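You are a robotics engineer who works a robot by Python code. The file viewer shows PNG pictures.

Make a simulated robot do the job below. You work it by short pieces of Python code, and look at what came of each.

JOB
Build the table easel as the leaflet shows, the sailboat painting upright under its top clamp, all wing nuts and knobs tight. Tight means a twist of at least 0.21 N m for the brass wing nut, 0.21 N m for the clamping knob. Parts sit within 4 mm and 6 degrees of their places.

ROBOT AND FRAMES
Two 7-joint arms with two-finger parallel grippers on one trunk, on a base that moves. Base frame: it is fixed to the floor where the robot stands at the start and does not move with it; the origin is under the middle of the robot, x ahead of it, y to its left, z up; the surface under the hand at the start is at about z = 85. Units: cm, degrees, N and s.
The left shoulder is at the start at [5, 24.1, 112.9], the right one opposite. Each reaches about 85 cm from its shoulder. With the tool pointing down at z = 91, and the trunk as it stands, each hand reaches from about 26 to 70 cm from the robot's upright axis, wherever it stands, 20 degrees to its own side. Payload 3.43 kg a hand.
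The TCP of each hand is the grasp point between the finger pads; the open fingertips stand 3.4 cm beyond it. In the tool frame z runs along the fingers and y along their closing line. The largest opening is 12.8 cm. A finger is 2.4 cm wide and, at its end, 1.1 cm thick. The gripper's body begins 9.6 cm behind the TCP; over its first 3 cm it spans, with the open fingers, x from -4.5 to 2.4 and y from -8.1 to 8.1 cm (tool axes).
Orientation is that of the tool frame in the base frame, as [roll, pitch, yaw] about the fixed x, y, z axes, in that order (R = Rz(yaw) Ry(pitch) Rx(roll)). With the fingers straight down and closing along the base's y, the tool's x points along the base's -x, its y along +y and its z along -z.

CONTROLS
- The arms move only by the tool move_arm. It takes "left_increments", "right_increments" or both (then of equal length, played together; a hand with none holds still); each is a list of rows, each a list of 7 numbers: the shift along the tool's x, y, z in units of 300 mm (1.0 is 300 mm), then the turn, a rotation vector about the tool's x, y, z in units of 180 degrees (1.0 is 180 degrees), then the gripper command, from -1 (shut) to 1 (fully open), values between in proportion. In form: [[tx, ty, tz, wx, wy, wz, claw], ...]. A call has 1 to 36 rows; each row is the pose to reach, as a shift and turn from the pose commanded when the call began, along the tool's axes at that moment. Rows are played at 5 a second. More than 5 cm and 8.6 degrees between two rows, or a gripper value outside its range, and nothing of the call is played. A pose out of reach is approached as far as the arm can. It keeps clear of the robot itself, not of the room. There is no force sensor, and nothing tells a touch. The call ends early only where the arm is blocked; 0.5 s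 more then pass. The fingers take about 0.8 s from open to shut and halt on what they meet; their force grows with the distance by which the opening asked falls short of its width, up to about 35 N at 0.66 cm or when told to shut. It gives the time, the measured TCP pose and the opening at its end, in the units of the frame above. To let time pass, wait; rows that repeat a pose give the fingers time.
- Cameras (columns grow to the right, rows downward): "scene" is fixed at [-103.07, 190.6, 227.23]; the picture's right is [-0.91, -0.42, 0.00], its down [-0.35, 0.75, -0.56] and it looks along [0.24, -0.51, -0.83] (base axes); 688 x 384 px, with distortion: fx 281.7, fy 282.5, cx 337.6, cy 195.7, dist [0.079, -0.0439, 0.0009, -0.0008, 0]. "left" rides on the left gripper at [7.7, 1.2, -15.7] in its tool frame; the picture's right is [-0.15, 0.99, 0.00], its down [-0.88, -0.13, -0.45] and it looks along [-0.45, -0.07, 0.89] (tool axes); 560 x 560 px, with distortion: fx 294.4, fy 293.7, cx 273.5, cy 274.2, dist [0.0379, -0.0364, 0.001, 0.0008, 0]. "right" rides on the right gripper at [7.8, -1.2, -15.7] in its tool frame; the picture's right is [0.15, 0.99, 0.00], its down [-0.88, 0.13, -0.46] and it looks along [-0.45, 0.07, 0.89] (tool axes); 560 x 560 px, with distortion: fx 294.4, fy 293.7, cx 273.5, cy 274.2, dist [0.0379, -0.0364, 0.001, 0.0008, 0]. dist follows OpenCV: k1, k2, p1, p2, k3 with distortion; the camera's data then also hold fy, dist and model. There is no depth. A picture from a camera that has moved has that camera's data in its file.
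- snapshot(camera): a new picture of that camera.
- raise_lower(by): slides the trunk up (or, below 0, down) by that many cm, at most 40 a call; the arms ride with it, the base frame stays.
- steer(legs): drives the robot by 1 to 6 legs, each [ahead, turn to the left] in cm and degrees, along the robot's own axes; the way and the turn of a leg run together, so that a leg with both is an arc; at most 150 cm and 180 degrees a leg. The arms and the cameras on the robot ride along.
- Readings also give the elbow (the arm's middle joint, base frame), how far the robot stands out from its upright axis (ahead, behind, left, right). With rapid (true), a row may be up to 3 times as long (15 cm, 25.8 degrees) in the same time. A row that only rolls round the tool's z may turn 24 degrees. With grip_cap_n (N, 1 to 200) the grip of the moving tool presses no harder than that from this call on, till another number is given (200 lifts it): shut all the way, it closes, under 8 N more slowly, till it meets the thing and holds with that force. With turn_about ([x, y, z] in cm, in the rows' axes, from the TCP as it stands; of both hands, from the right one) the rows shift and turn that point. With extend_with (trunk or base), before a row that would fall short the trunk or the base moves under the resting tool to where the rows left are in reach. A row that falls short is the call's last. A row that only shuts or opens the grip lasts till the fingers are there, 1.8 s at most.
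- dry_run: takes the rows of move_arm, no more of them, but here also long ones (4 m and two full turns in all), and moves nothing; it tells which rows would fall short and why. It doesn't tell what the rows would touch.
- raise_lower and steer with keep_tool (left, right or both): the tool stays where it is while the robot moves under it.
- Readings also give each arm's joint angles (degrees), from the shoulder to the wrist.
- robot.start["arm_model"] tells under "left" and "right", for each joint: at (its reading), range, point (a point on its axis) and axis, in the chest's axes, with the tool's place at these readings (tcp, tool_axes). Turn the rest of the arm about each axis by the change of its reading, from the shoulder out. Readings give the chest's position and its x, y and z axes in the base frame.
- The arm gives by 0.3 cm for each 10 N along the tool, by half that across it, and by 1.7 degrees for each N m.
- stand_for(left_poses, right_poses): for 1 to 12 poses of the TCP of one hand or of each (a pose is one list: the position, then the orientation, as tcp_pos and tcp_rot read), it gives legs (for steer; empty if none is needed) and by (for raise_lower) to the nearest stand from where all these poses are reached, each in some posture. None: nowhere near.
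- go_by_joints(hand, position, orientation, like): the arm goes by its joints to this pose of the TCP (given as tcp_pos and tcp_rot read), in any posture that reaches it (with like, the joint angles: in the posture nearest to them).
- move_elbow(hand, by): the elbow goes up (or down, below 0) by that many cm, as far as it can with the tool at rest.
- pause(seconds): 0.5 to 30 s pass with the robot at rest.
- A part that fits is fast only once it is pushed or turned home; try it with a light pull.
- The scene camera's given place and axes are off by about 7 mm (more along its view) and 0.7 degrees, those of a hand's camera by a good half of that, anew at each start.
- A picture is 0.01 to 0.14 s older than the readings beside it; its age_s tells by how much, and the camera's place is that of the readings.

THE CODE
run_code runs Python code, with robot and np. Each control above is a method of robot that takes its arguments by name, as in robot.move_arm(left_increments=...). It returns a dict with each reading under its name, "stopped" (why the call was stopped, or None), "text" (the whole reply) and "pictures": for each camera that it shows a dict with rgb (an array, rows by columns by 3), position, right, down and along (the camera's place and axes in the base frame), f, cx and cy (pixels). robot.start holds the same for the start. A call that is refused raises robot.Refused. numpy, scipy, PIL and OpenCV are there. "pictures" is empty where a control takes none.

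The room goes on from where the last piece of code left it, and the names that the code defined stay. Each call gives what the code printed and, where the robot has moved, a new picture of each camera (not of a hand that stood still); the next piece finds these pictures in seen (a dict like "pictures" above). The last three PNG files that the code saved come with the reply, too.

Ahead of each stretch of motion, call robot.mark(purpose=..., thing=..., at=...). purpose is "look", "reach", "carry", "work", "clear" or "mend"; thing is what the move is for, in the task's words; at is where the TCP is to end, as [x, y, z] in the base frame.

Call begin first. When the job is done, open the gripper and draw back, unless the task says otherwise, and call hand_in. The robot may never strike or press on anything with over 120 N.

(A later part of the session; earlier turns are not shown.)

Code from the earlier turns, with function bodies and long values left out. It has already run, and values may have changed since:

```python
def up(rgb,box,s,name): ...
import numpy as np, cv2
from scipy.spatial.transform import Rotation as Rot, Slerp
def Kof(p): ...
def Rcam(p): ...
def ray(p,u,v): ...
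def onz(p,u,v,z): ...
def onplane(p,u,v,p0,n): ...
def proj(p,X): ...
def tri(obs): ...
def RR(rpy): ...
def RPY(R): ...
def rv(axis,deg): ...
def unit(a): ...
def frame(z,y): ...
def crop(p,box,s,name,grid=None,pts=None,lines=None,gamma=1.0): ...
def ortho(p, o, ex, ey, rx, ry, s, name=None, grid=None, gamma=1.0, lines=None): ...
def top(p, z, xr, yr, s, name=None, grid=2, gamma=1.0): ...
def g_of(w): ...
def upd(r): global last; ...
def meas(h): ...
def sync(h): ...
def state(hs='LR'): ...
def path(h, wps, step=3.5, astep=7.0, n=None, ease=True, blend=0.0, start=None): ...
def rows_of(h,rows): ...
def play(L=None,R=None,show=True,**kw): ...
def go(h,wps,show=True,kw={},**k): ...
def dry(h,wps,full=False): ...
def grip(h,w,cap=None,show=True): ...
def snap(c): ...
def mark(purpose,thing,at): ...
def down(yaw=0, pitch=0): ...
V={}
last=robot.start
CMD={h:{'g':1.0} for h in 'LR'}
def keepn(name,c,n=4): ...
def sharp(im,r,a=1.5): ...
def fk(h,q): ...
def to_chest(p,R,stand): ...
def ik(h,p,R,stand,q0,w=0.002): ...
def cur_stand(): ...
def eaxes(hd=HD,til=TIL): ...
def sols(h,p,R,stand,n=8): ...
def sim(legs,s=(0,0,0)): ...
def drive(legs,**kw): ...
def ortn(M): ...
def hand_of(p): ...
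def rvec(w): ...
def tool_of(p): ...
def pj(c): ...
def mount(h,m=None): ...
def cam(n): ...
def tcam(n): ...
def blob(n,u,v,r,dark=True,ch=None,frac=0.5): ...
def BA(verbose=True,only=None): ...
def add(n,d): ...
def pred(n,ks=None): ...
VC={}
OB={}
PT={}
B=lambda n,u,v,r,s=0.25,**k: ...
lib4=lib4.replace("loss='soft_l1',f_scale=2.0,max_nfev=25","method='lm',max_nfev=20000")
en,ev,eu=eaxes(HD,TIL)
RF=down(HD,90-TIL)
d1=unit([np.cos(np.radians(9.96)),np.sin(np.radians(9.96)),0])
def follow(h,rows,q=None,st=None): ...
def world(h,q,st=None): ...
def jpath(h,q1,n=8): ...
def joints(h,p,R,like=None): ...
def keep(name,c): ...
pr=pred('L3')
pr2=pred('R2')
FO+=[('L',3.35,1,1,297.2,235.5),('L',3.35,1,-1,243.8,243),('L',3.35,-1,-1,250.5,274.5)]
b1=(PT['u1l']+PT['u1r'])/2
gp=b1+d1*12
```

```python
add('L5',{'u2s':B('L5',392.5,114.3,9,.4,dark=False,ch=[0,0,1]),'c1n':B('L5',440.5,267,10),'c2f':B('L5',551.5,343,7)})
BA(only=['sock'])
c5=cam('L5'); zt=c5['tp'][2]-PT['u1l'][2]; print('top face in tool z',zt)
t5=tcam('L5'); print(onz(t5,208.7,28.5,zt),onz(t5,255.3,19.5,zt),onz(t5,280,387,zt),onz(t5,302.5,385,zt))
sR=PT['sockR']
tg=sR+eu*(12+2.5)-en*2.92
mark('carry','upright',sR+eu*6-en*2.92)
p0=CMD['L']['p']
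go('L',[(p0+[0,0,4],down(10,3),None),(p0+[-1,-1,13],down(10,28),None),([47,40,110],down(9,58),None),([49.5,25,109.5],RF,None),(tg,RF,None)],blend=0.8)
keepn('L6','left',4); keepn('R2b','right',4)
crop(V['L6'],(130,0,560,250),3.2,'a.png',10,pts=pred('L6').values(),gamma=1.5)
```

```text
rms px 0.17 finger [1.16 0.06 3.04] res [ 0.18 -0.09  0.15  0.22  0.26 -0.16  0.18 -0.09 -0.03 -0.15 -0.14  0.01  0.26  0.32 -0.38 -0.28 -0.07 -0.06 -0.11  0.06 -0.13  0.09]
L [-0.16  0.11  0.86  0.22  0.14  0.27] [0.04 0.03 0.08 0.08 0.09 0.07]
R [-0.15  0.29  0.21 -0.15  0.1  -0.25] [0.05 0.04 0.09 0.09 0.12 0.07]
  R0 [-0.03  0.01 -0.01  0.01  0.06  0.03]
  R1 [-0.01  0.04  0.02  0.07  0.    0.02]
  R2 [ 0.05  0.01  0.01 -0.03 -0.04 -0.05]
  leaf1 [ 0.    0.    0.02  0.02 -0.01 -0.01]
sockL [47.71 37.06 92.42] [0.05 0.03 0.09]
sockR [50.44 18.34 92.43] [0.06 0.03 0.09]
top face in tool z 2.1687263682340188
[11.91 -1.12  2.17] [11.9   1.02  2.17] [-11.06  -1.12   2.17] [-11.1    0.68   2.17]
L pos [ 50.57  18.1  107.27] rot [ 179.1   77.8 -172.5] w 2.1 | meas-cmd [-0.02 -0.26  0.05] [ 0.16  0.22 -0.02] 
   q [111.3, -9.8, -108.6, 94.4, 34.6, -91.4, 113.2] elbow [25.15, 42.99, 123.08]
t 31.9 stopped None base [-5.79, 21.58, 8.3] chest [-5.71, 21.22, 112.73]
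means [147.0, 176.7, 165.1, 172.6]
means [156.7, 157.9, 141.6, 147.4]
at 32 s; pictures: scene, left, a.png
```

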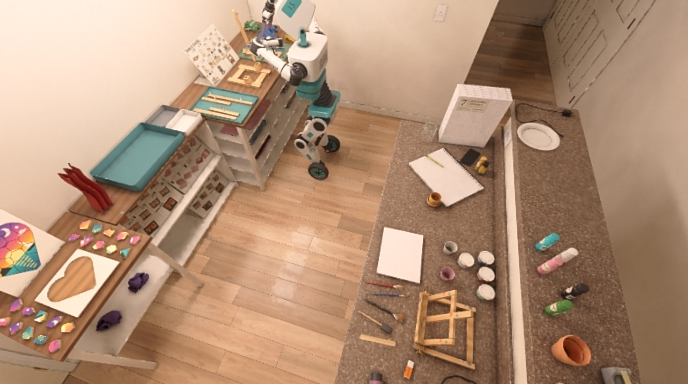

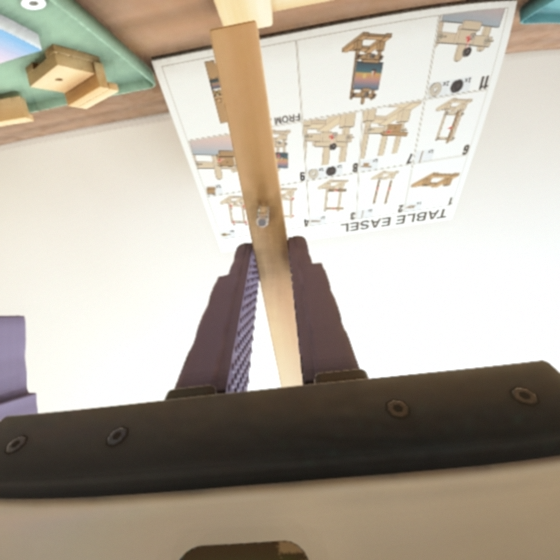

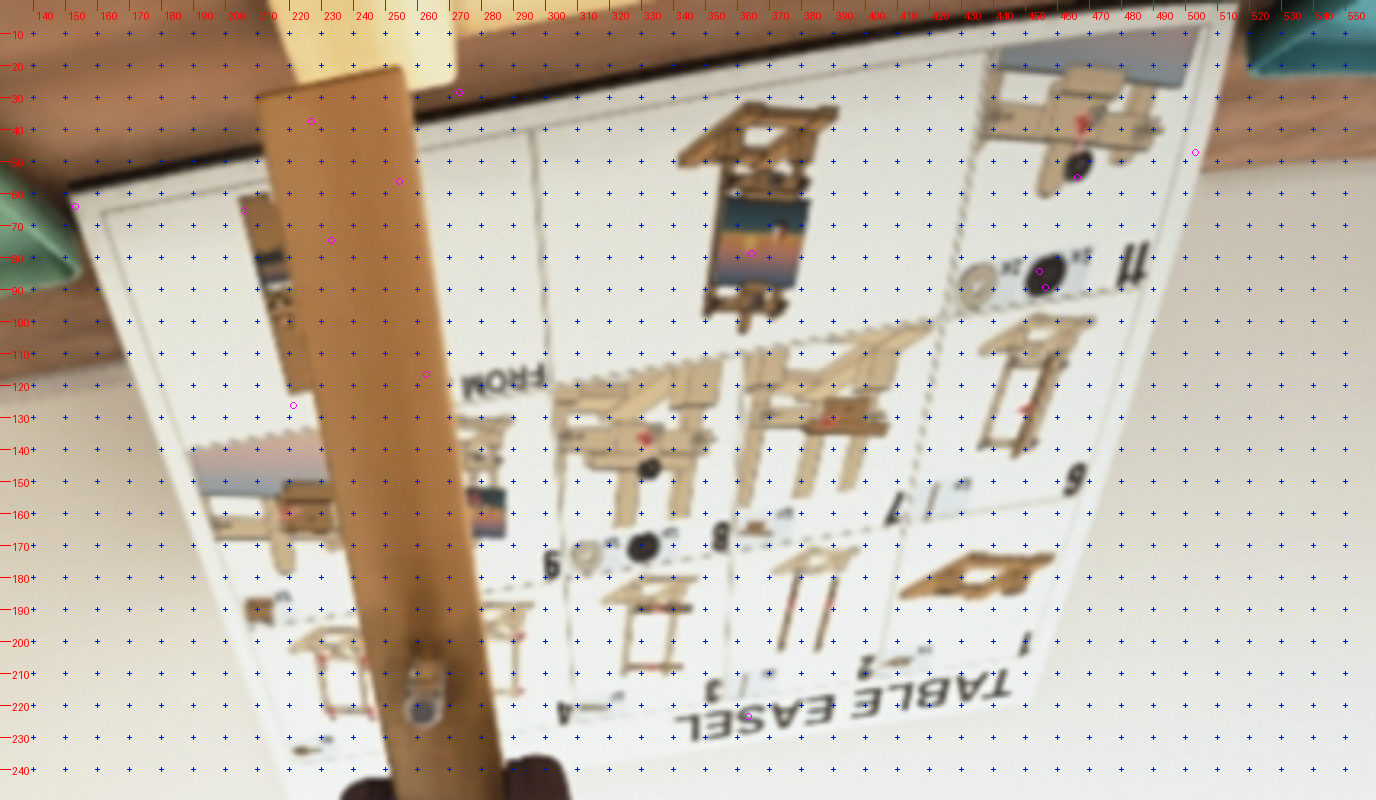

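```python
add('L6',{'lk':B('L6',466.5,51.3,8),'lK':B('L6',456,85,10),'lcR':(151,59.3),'lsun':B('L6',364.3,75,4,.6,dark=False,ch=[.3,.7,0]),'la4':(204,61.7),'la1':(219.5,122.5),'l8':B('L6',330.5,170.3,8),'l8s':B('L6',332.5,146,6),'bRi':(272,25,.7)})
add('leaf1',{'l8':B('leaf1',279.7,201,11),'l8s':B('leaf1',278,164,8)})
BA(only=['sock','l'])
print(VC['L6'], cam('L6')['tp']-V['L6']['cp'])
crop(V['R2b'],(400,80,560,300),6,'a.png',10,pts=pred('R2b').values(),gamma=1.2)
for n in ['L1','leaf1','L3','L4','L5','L6','R2']:
    c=cam(n);p=V[n]; print(n,'fit-cmd',c['tp']-p['cp'],Rot.from_matrix(c['tR']@p['cR'].T).as_rotvec()*57.3,'read-cmd',p['tp']-p['cp'],Rot.from_matrix(p['tR']@p['cR'].T).as_rotvec()*57.3)
```

```text
rms px 0.18 finger [1.16 0.06 3.15] res [ 0.23 -0.1   0.18  0.21  0.13 -0.16  0.07 -0.08 -0.03 -0.16 -0.12 -0.01  0.32  0.35 -0.3  -0.28 -0.16 -0.06 -0.07  0.04 -0.1   0.07]
L [-0.15  0.1   1.02  0.2   0.07  0.26] [0.04 0.03 0.06 0.07 0.09 0.06]
R [-0.16  0.3   0.34 -0.12  0.09 -0.23] [0.05 0.04 0.07 0.09 0.11 0.07]
  R0 [-0.03  0.01 -0.    0.01  0.04  0.03]
  R1 [-0.    0.04  0.02  0.07 -0.01  0.03]
  R2 [ 0.04 -0.02 -0.   -0.04 -0.02 -0.06]
  leaf1 [-0.02 -0.01 -0.04  0.    0.06 -0.02]
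l8 [ 81.05  31.52 100.57] [0.14 0.05 0.09]
l8s [79.21 31.54 97.36] [0.12 0.05 0.09]
lK [74.41 46.85 92.95] [0.09 0.06 0.08]
la1 [78.53 16.23 92.51] [0.11 0.05 0.09]
la2 [78.1  21.95 92.17] [0.59 0.13 0.51]
la3 [74.3  21.57 86.61] [0.36 0.1  0.44]
la4 [75.11 15.79 86.6 ] [0.12 0.06 0.1 ]
lab [75.4  18.81 87.85] [0.35 0.13 0.39]
lcR [75.64  9.67 85.52] [0.11 0.06 0.09]
lk [72.54 46.85 89.76] [0.08 0.05 0.08]
lsun [74.65 34.84 90.38] [0.12 0.06 0.1 ]
sockL [47.75 37.07 92.26] [0.05 0.03 0.07]
sockR [50.49 18.33 92.26] [0.05 0.03 0.07]
[ 0.02  0.02  0.07  0.07 -0.16  0.03] [-0.09 -0.19  0.14]
L1 fit-cmd [-0.06  0.03  0.04] [-0.04 -0.17 -0.14] read-cmd [-0.02  0.08  0.08] [-0.  -0.3 -0.2]
leaf1 fit-cmd [-0.03 -0.02  0.01] [-0.01  0.26 -0.16] read-cmd [0.   0.01 0.07] [-0.04  0.2  -0.1 ]
L3 fit-cmd [-0.05  0.06 -0.01] [-0.04 -0.08  0.05] read-cmd [-0.06 -0.   -0.07] [-0. -0. -0.]
L4 fit-cmd [-0.02  0.01  0.05] [ 0.05  0.12 -0.11] read-cmd [-0.08  0.07  0.14] [ 0.08  0.12 -0.1 ]
L5 fit-cmd [-0.07 -0.07 -0.04] [ 0.09  0.   -0.1 ] read-cmd [-0.07 -0.13 -0.06] [ 0.1   0.02 -0.1 ]
L6 fit-cmd [-0.09 -0.19  0.14] [ 0.19  0.04 -0.09] read-cmd [-0.02 -0.26  0.05] [ 0.16  0.22 -0.02]
R2 fit-cmd [ 0.05 -0.02 -0.05] [ 0.11 -0.03  0.01] read-cmd [-0.01 -0.01 -0.02] [0.18 0.03 0.07]
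at 32 s; pictures: a.png
```

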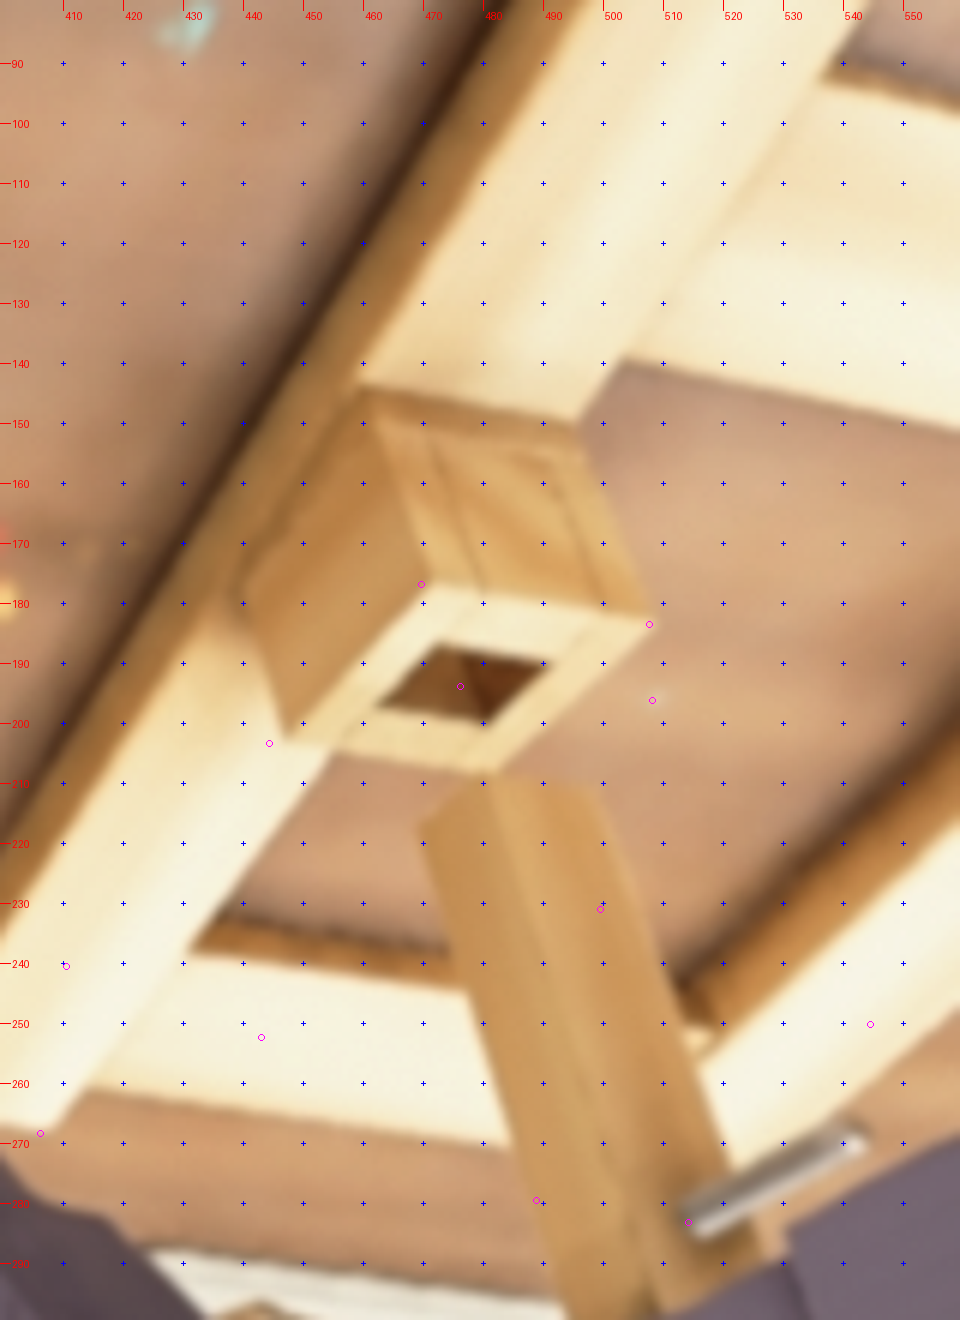

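```python
lib4=lib4.replace("np.array([.25]*3+[.3]*3)","np.array([.4,.3,.7]+[.3]*3)").replace("if (PT[k]-c['position'])@c['along']>3:","if unit(PT[k]-c['position'])@c['along']>0.58:")
open('lib4.py','w').write(lib4); exec(lib4)
OB['sRbo'].pop('L0',None)
add('R2',{'sRbo':(446.8,202.3)})
BA(only=['sock','s','u1','rail'])
def box_lines(c,o,ax,ay,az,rx,ry,rz):
    Pn=lambda x,y,z:np.array(o)+x*np.array(ax)+y*np.array(ay)+z*np.array(az); L=[]
    seg=lambda a,b:proj(c,[a+(b-a)*t for t in np.linspace(0,1,12)])
    for y in ry:
        for z in rz: L.append(seg(Pn(rx[0],y,z),Pn(rx[1],y,z)))
    for x in rx:
        for z in rz: L.append(seg(Pn(x,ry[0],z),Pn(x,ry[1],z)))
        for y in ry: L.append(seg(Pn(x,y,rz[0]),Pn(x,y,rz[1])))
    return L
c5=cam('L5'); zt=c5['tp'][2]-PT['u1l'][2]; t6=tcam('L6')
f1,f2=onz(t6,209.5,29,zt),onz(t6,254.5,20,zt); print(zt,f1,f2)
foot=(f1+f2)/2+[0,0,.75]
c6=cam('L6'); Fw=c6['tp']+c6['tR']@foot; E=np.array([en,ev,eu]); print('foot rel socket (n,v,u)',E@(Fw-PT['sockR']))
VC['R2b']=VC['R2']; cr=cam('R2'); cr['rgb']=V['R2b']['rgb']
L=box_lines(cr,Fw,*c6['tR'].T,(0,-12),(-1.05,1.05),(-.75,.75))+box_lines(cr,PT['sockR'],en,ev,eu,(-.8,.8),(-1.12,1.12),(0,0))+box_lines(cr,PT['sockR'],en,ev,eu,(-1.8,1.8),(-2.1,2.1),(0,-5))
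crop(cr,(420,130,550,300),8,'a.png',10,lines=L,gamma=1.2)
```

```text
rms px 0.18 finger [1.16 0.05 3.21] res [ 0.22 -0.06  0.15  0.25  0.14 -0.18  0.07 -0.09  0.   -0.17 -0.1  -0.01  0.29  0.31 -0.33 -0.3  -0.19 -0.04 -0.05  0.04 -0.08  0.08]
L [-0.15  0.09  1.08  0.19  0.07  0.24] [0.04 0.03 0.06 0.07 0.09 0.06]
R [-0.16  0.3   0.42 -0.12  0.08 -0.23] [0.05 0.04 0.08 0.09 0.11 0.07]
  R0 [-0.02  0.01 -0.    0.01  0.03  0.02]
  R1 [ 0.    0.04  0.02  0.07 -0.02  0.03]
  R2 [ 0.03 -0.02  0.01 -0.05 -0.01 -0.06]
  leaf1 [-0.04 -0.01 -0.05 -0.    0.08 -0.02]
railLi [37.7  33.29 87.19] [0.05 0.04 0.08]
railLo [37.05 37.81 87.2 ] [0.05 0.04 0.07]
railRi [39.81 19.01 87.19] [0.06 0.04 0.08]
railRo [40.44 14.5  87.2 ] [0.06 0.04 0.08]
sLfi [46.12 34.71 92.57] [0.05 0.04 0.07]
sLfo [45.51 38.87 92.57] [0.05 0.03 0.07]
sRbo [52.76 16.49 91.74] [0.07 0.05 0.09]
sRfi [48.33 20.08 92.58] [0.06 0.05 0.07]
sRfo [48.95 15.89 92.56] [0.06 0.05 0.07]
sockL [47.77 37.07 92.2 ] [0.05 0.03 0.07]
sockR [50.52 18.34 92.2 ] [0.05 0.03 0.07]
spot1 [52.4  28.75 85.09] [0.17 0.06 0.3 ]
spot2 [57.6  32.62 85.09] [0.21 0.06 0.3 ]
u1l [35.65 51.92 86.96] [0.05 0.04 0.08]
u1r [36.02 49.74 86.97] [0.05 0.04 0.08]
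u1s [44.17 52.28 89.78] [0.05 0.03 0.11]
2.390856315333451 [11.87 -1.1   2.39] [11.87  0.97  2.39]
foot rel socket (n,v,u) [-0.07 -0.18  2.92]
at 32 s; pictures: a.png
```

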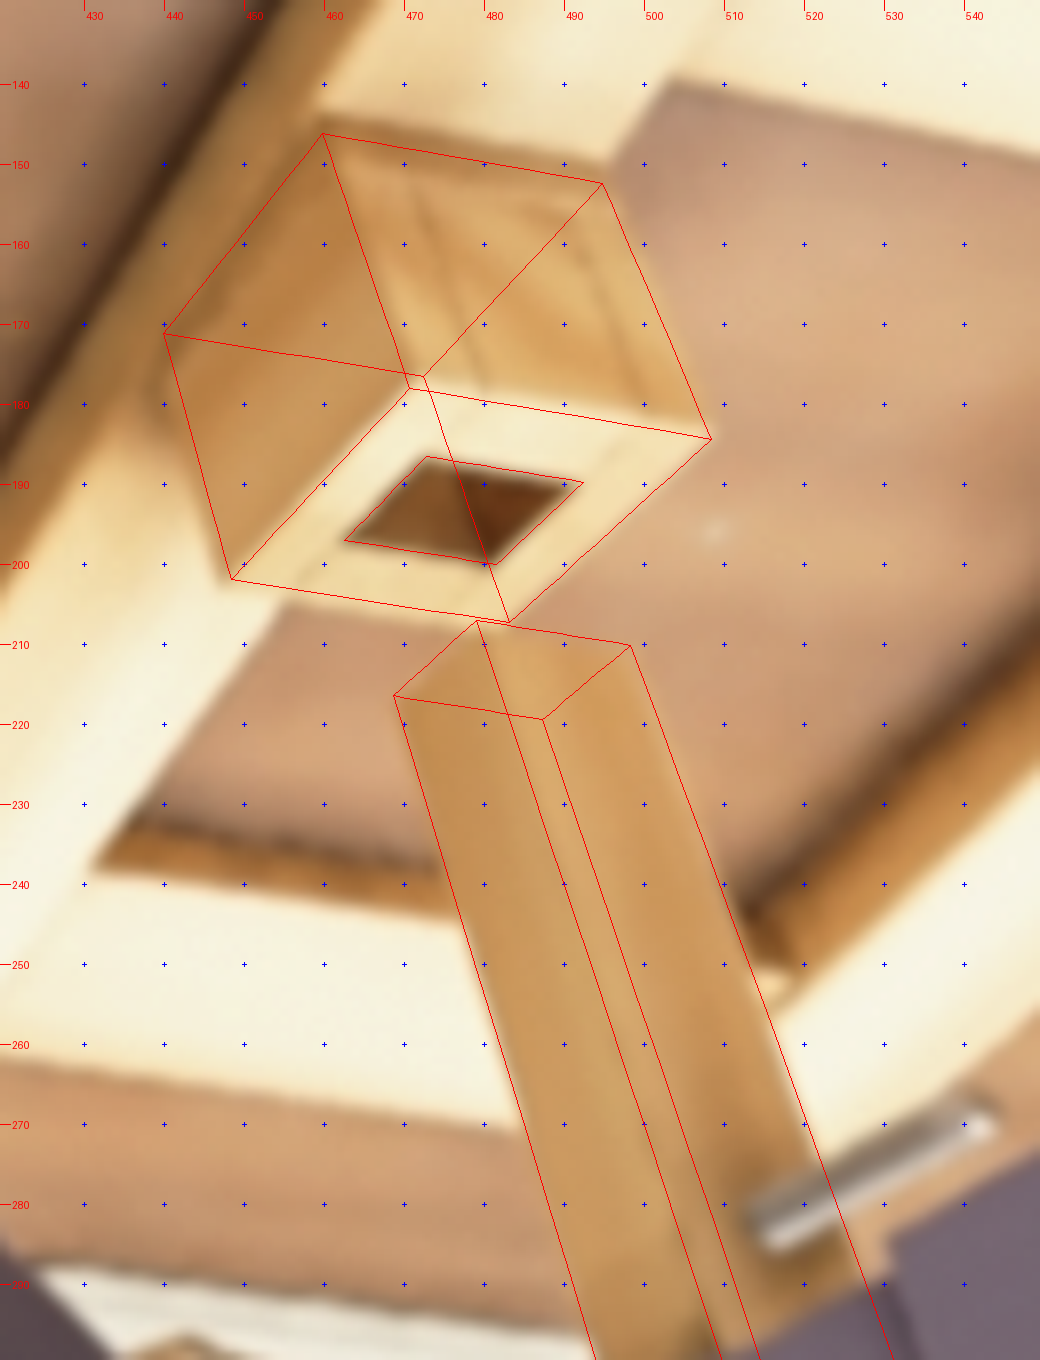

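```python
def rel(h,n=0,v=0,u=0): return CMD[h]['p']+en*n+ev*v+eu*u
go('L',[(rel('L',0.05,0.15,-2.45),None,None)],n=3)
keepn('L7','left',4); keepn('R2b','right',4)
add('L7',{k:B('L7',*pred('L7')[k],r) for k,r in (('lk',8),('lK',10),('l8',8),('l8s',6))})
BA(verbose=False)
c7=cam('L7'); Fw=c7['tp']+c7['tR']@foot; print('foot rel socket (n,v,u)',E@(Fw-PT['sockR']), VC['L7'])
cr=cam('R2'); cr['rgb']=V['R2b']['rgb']
mk=lambda c:box_lines(c,Fw,*c7['tR'].T,(0,-12),(-1.05,1.05),(-.75,.75))+box_lines(c,PT['sockR'],en,ev,eu,(-.8,.8),(-1.12,1.12),(0,0))+box_lines(c,PT['sockR'],en,ev,eu,(-1.9,1.9),(-2.13,2.13),(0,0))
crop(cr,(440,160,520,240),12,'a.png',10,gamma=1.2)
crop(c7,(170,0,300,70),10,'b.png',10,lines=mk(c7))
crop(c7,(170,0,300,70),10,'c.png',10)
```

```text
L pos [ 50.14  18.53 104.79] rot [ 179.4   78.  -172.4] w 2.1 | meas-cmd [ 0.02  0.09 -0.02] [ 0.12  0.02 -0.21] 
   q [108.7, -10.1, -110.7, 95.5, 32.2, -92.5, 115.6] elbow [25.6, 42.73, 121.38]
t 32.9 stopped None base [-5.79, 21.58, 8.3] chest [-5.71, 21.22, 112.73]
means [173.7, 163.3, 172.0, 161.9]
means [157.1, 150.7, 157.6, 161.3]
foot rel socket (n,v,u) [0.14 0.19 0.45] [-0.   -0.02  0.01  0.01 -0.01 -0.03]
at 33 s; pictures: scene, left, a.png, b.png, c.png
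```

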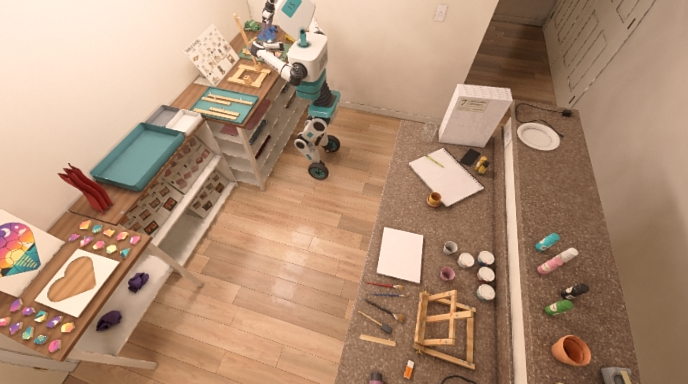

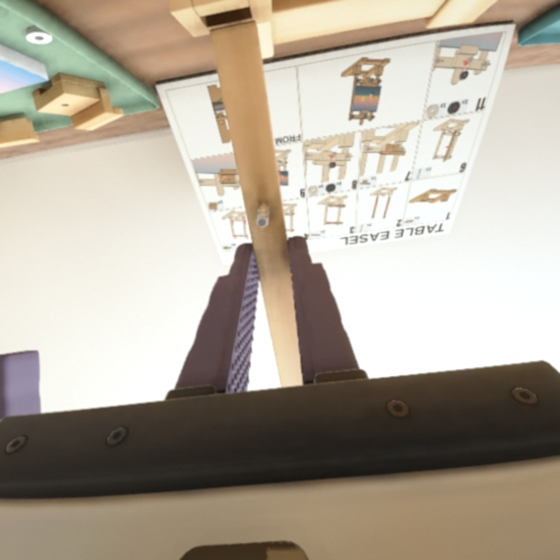

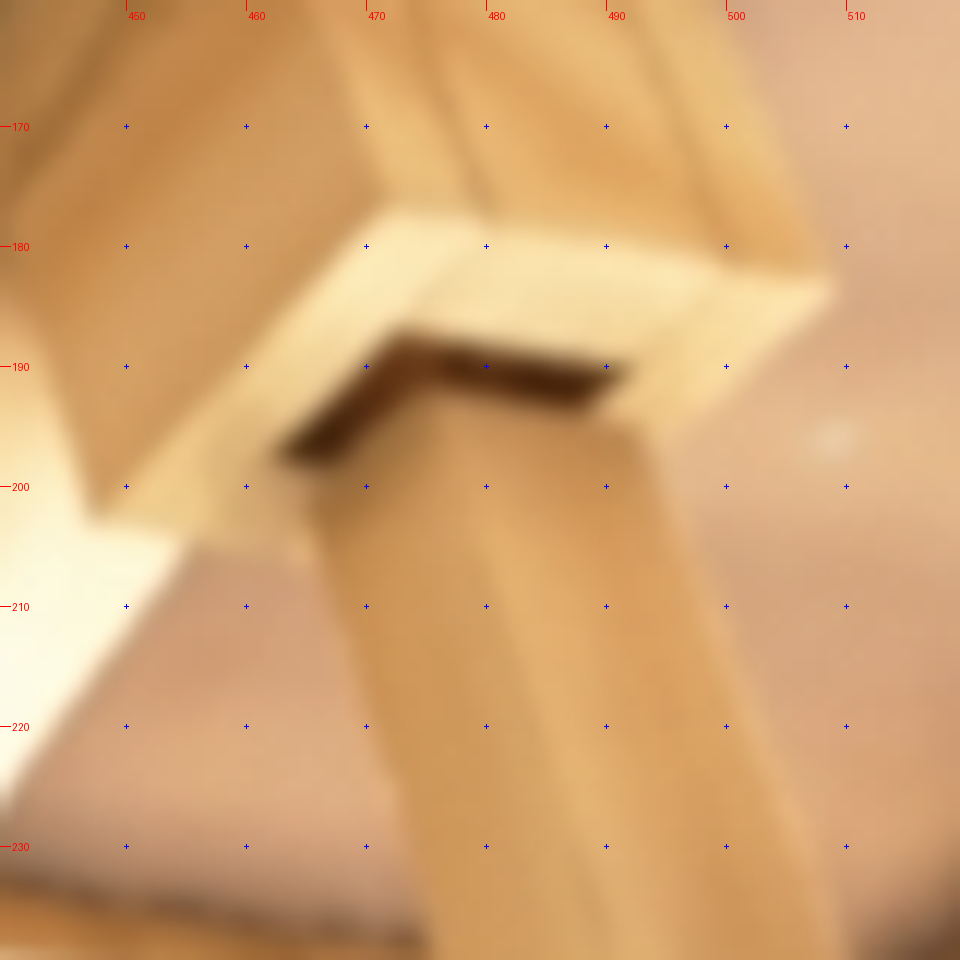

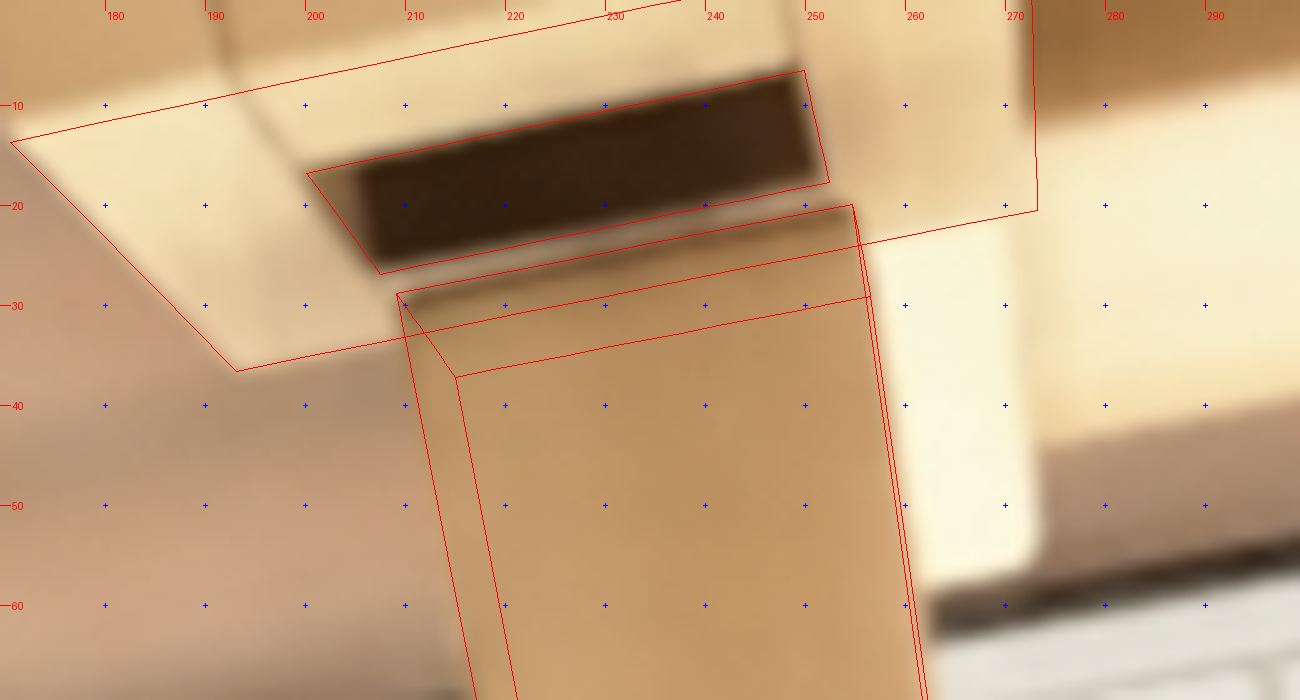

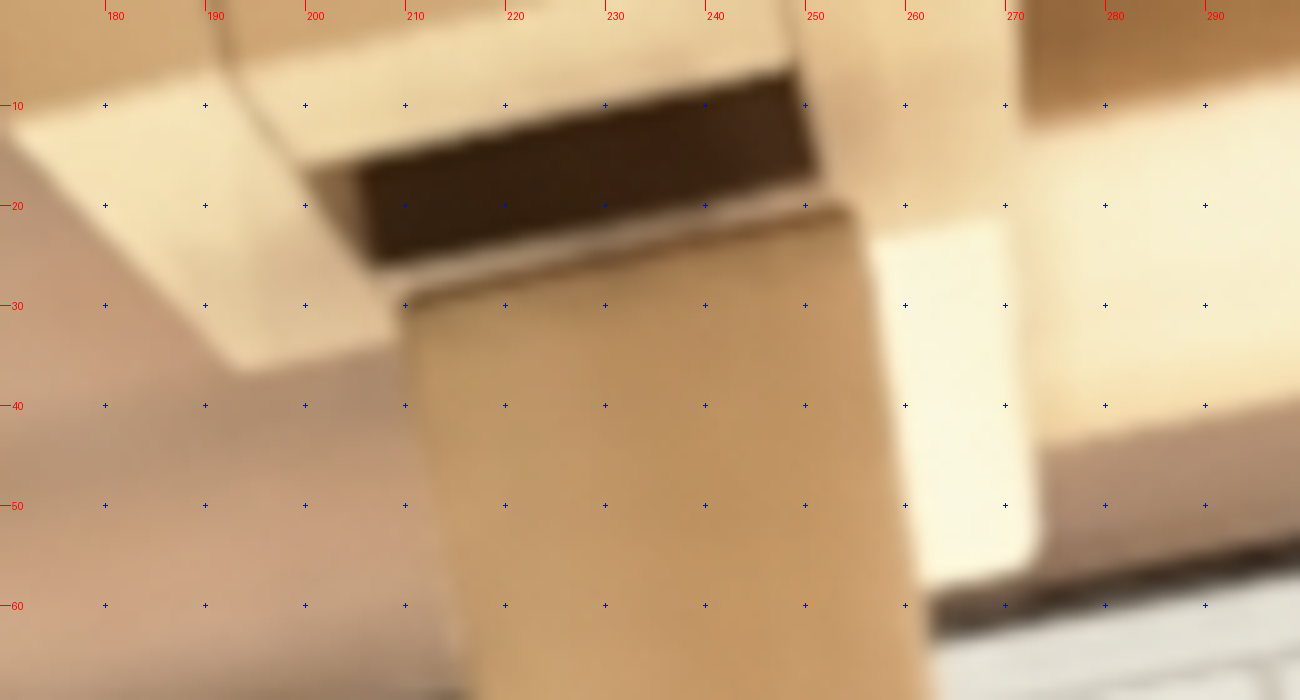

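```python
go('L',[(rel('L',-0.16,-0.21,-0.25),None,None)],n=2)
keepn('L8','left',3); keepn('R2b','right',3)
add('L8',{k:B('L8',*pred('L8')[k],r) for k,r in (('lk',8),('lK',10),('l8',8),('l8s',6))})
BA(verbose=False)
c7=cam('L8'); Fw=c7['tp']+c7['tR']@foot; print('foot rel socket (n,v,u)',E@(Fw-PT['sockR']), VC['L8'])
cr=cam('R2'); cr['rgb']=V['R2b']['rgb']
crop(cr,(440,160,520,240),10,'a.png',10,gamma=1.2)
crop(c7,(170,0,300,70),10,'c.png',10)
```

```text
L pos [ 49.87  18.06 104.63] rot [ 179.2   77.8 -172.6] w 2.1 | meas-cmd [-0.07 -0.14  0.03] [ 0.14  0.22 -0.22] 
   q [109.0, -11.0, -111.4, 95.1, 32.8, -92.4, 116.5] elbow [25.31, 42.28, 121.85]
t 33.6 stopped None base [-5.79, 21.58, 8.3] chest [-5.62, 21.32, 112.88]
means [175.4, 164.2, 156.4]
means [151.0, 150.4, 154.6]
foot rel socket (n,v,u) [-0.13 -0.13  0.21] [ 0.01  0.02 -0.01  0.    0.    0.01]
at 34 s; pictures: scene, left, a.png, c.png
```

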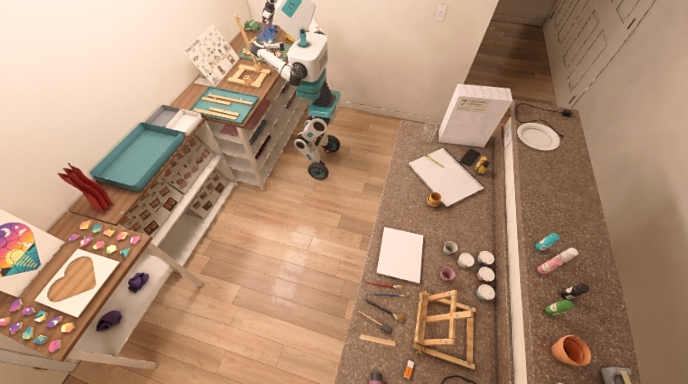

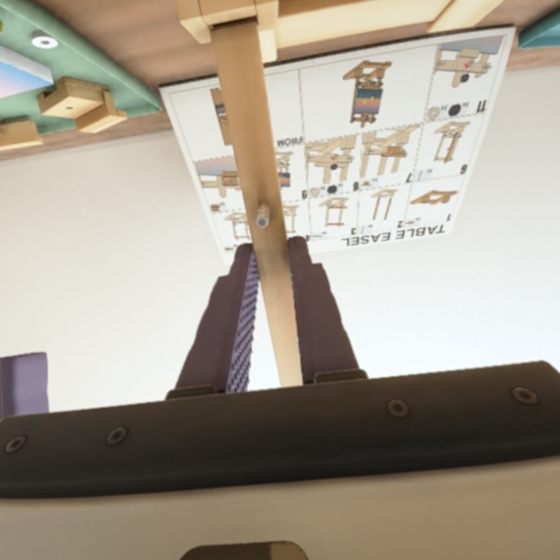

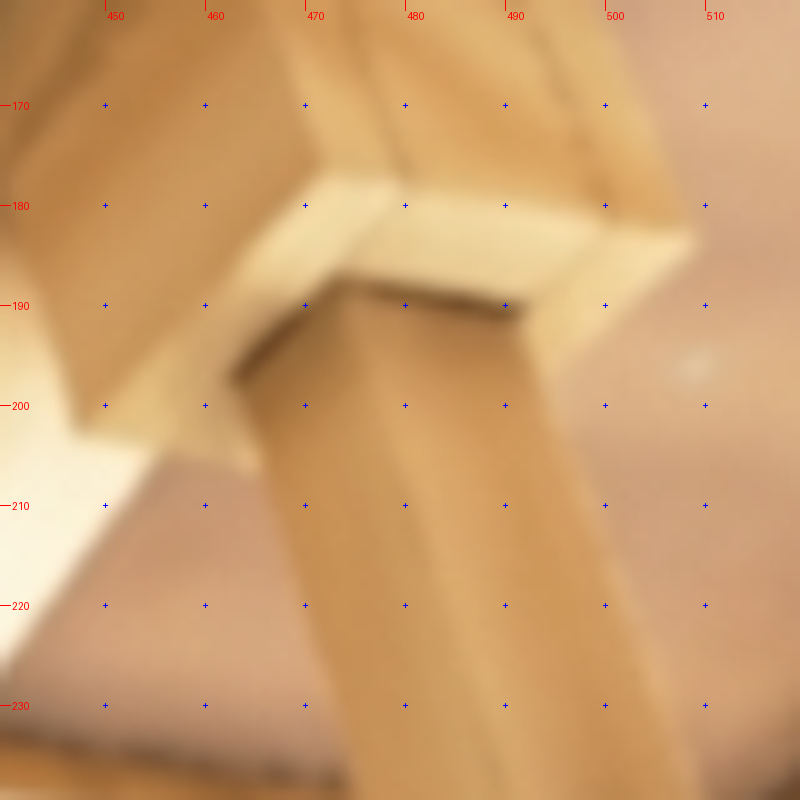

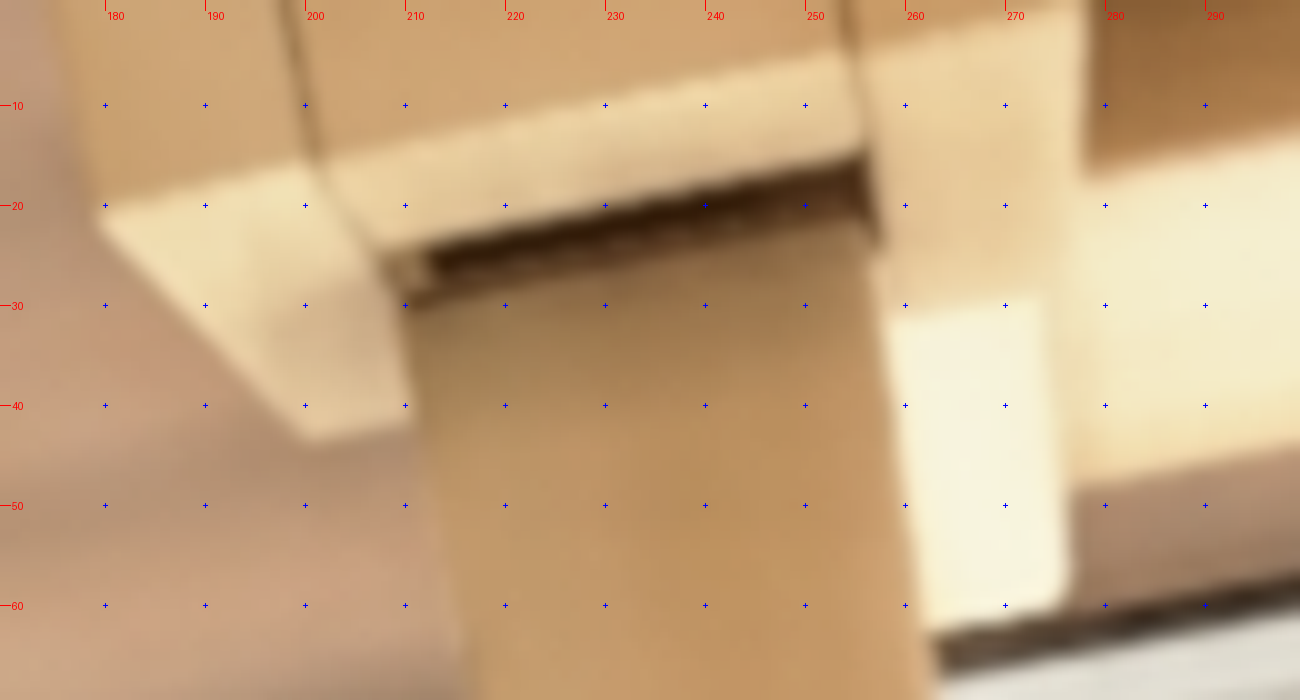

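```python
mark('work','upright',rel('L',0,0,-5.2))
go('L',[(rel('L',0.02,0.05,-1.5),None,None)],n=4,ease=False)
keepn('L9','left',2); keepn('R2b','right',2)
cr=cam('R2'); cr['rgb']=V['R2b']['rgb']
crop(cr,(420,130,550,300),6,'a.png',10,gamma=1.2,pts=pred('R2').values())
crop(V['L9'],(160,0,400,250),4,'c.png',10)
```

```text
L pos [ 49.62  18.19 103.18] rot [ 179.6   78.1 -172.2] w 2.1 | meas-cmd [-0.02 -0.02  0.05] [ 0.1  -0.09 -0.21] 
   q [107.3, -11.5, -112.6, 95.5, 31.3, -93.3, 118.0] elbow [25.35, 42.27, 121.11]
t 34.7 stopped None base [-5.79, 21.58, 8.3] chest [-5.62, 21.32, 112.88]
means [156.3, 156.9]
means [163.4, 165.4]
at 35 s; pictures: scene, left, a.png, c.png
```

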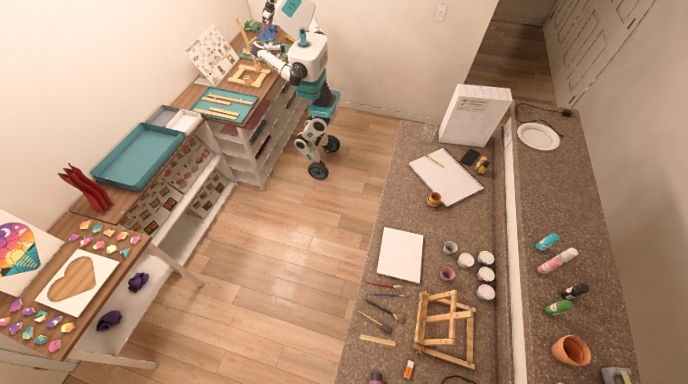

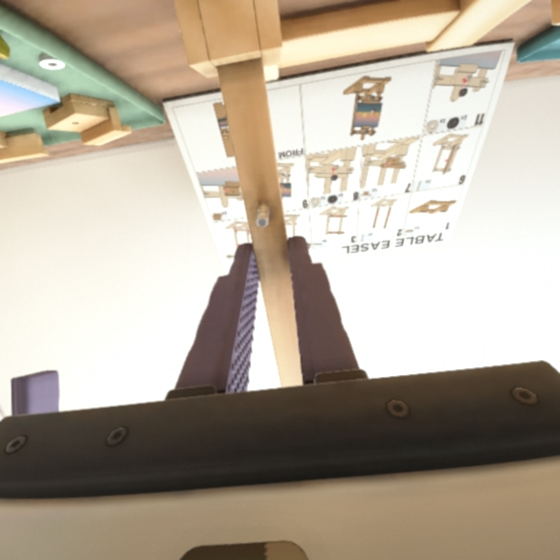

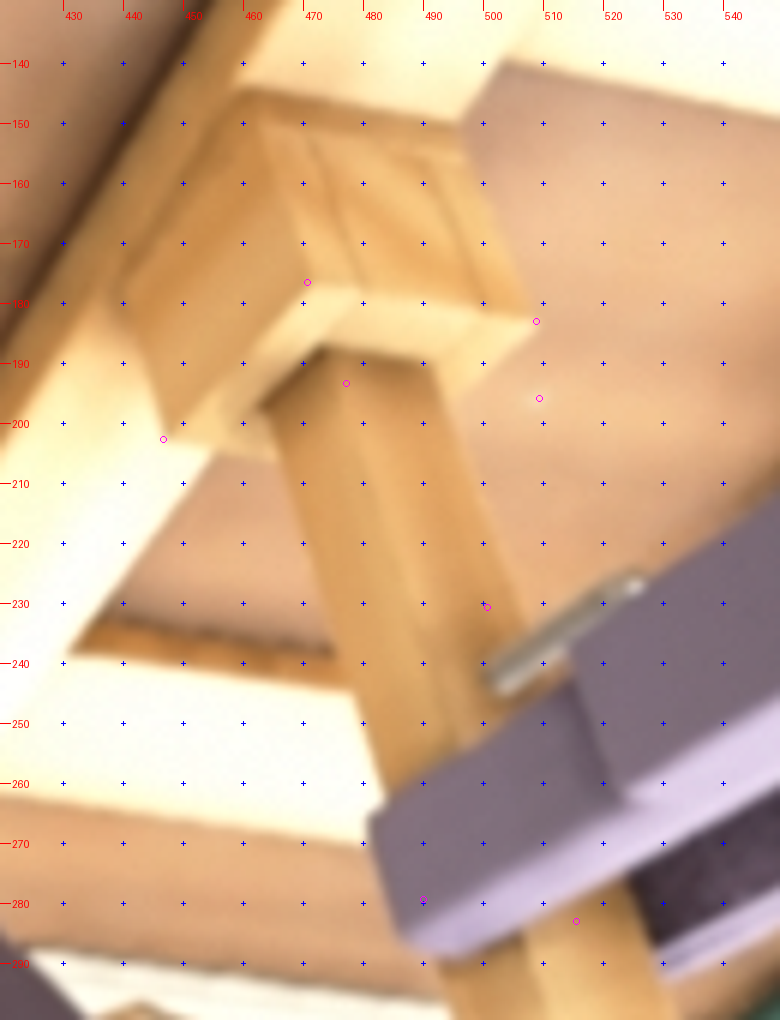

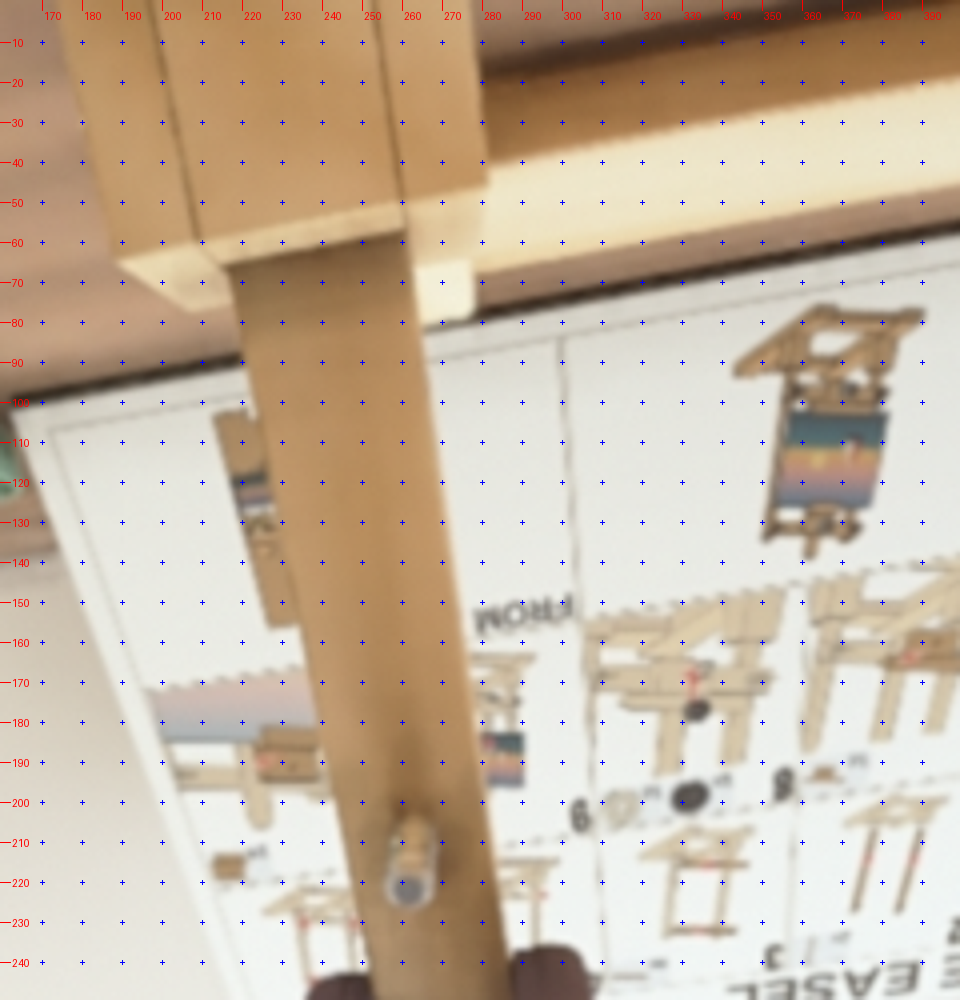

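```python
def err(h):
    p,R=meas(h); return np.array([en,ev,eu])@(p-CMD[h]['p']), np.array([en,ev,eu])@Rot.from_matrix(R@CMD[h]['R'].T).as_rotvec()*57.3
dep=1.29
for s,n in [(2.7,5),(0.5,1),(0.4,1),(0.3,1),(0.3,1),(0.3,1),(0.3,1)]:
    go('L',[(rel('L',0,0,-s),None,None)],n=n,show=False); dep+=s
    e,a=err('L'); keep('tmp','left'); st=blob('tmp',262,222,7)
    print(round(dep,2),e,a,st,last['stopped'])
    if e[2]>0.22 or last['stopped'] or st[1]>225: break
keepn('L9','left',2); keepn('R2b','right',2)
cr=cam('R2'); cr['rgb']=V['R2b']['rgb']
crop(cr,(420,130,550,300),6,'a.png',10,gamma=1.2,pts=pred('R2').values())
crop(V['L9'],(160,0,400,250),4,'c.png',10)
```

```text
3.99 [-0.04 -0.07 -0.07] [-0.   0.  -0.1] (261.77, 222.02) None
4.49 [-0.06  0.06  0.54] [ 0.04 -0.4   0.1 ] (261.78, 222.18) None
means [146.9, 170.9]
means [153.8, 155.5]
at 37 s; pictures: scene, left, a.png, c.png
```

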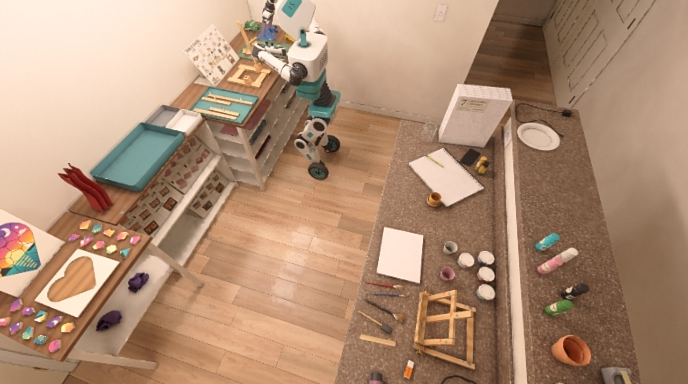

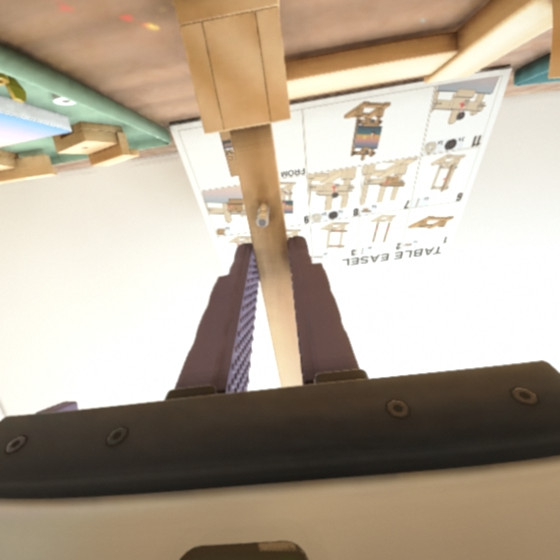

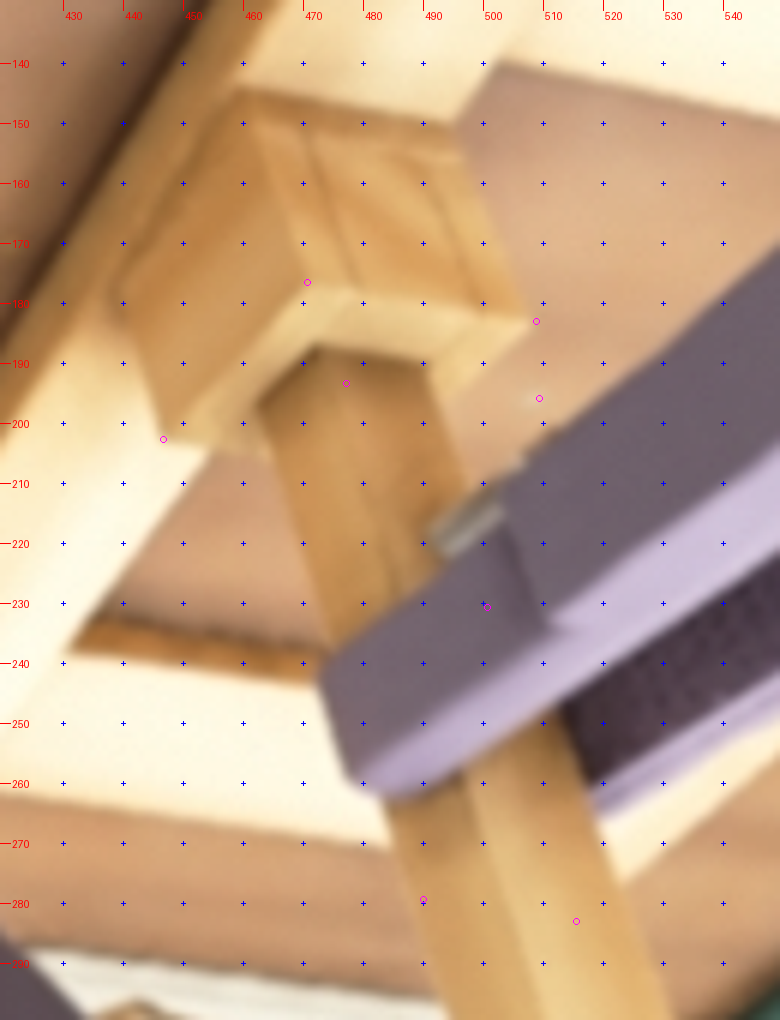

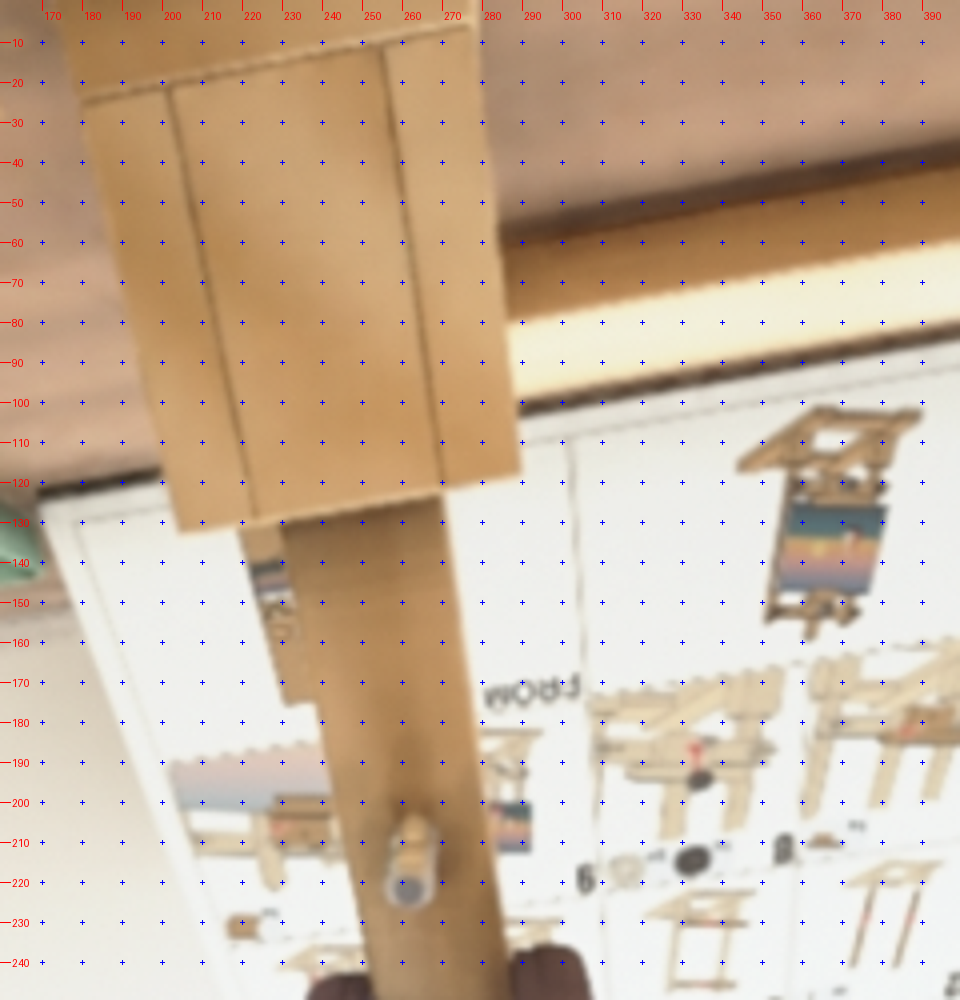

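```python
V['a']=V['L9']
go('L',[(rel('L',0,0,0.5+0.3),None,None)],n=2)
print(err('L'))
keepn('L9','left',2); keepn('R2b','right',2)
cr=cam('R2'); cr['rgb']=V['R2b']['rgb']
crop(cr,(420,40,560,300),4,'a.png',10,gamma=1.2,pts=pred('R2').values())
crop(V['L9'],(160,0,400,250),4,'c.png',10)
```

```text
L pos [ 49.16  18.09 100.66] rot [ 179.8   77.8 -172. ] w 2.1 | meas-cmd [ 0.01 -0.05 -0.12] [ 0.01  0.2  -0.2 ] 
   q [104.9, -12.6, -114.8, 95.4, 29.9, -93.9, 120.3] elbow [25.8, 41.66, 119.58]
t 37.5 stopped None base [-5.79, 21.58, 8.3] chest [-5.68, 21.13, 112.74]
(array([ 0.03, -0.05, -0.12]), array([ 0.08,  0.2 , -0.19]))
means [162.5, 160.4]
means [158.4, 151.0]
at 37 s; pictures: scene, a.png, c.png
```

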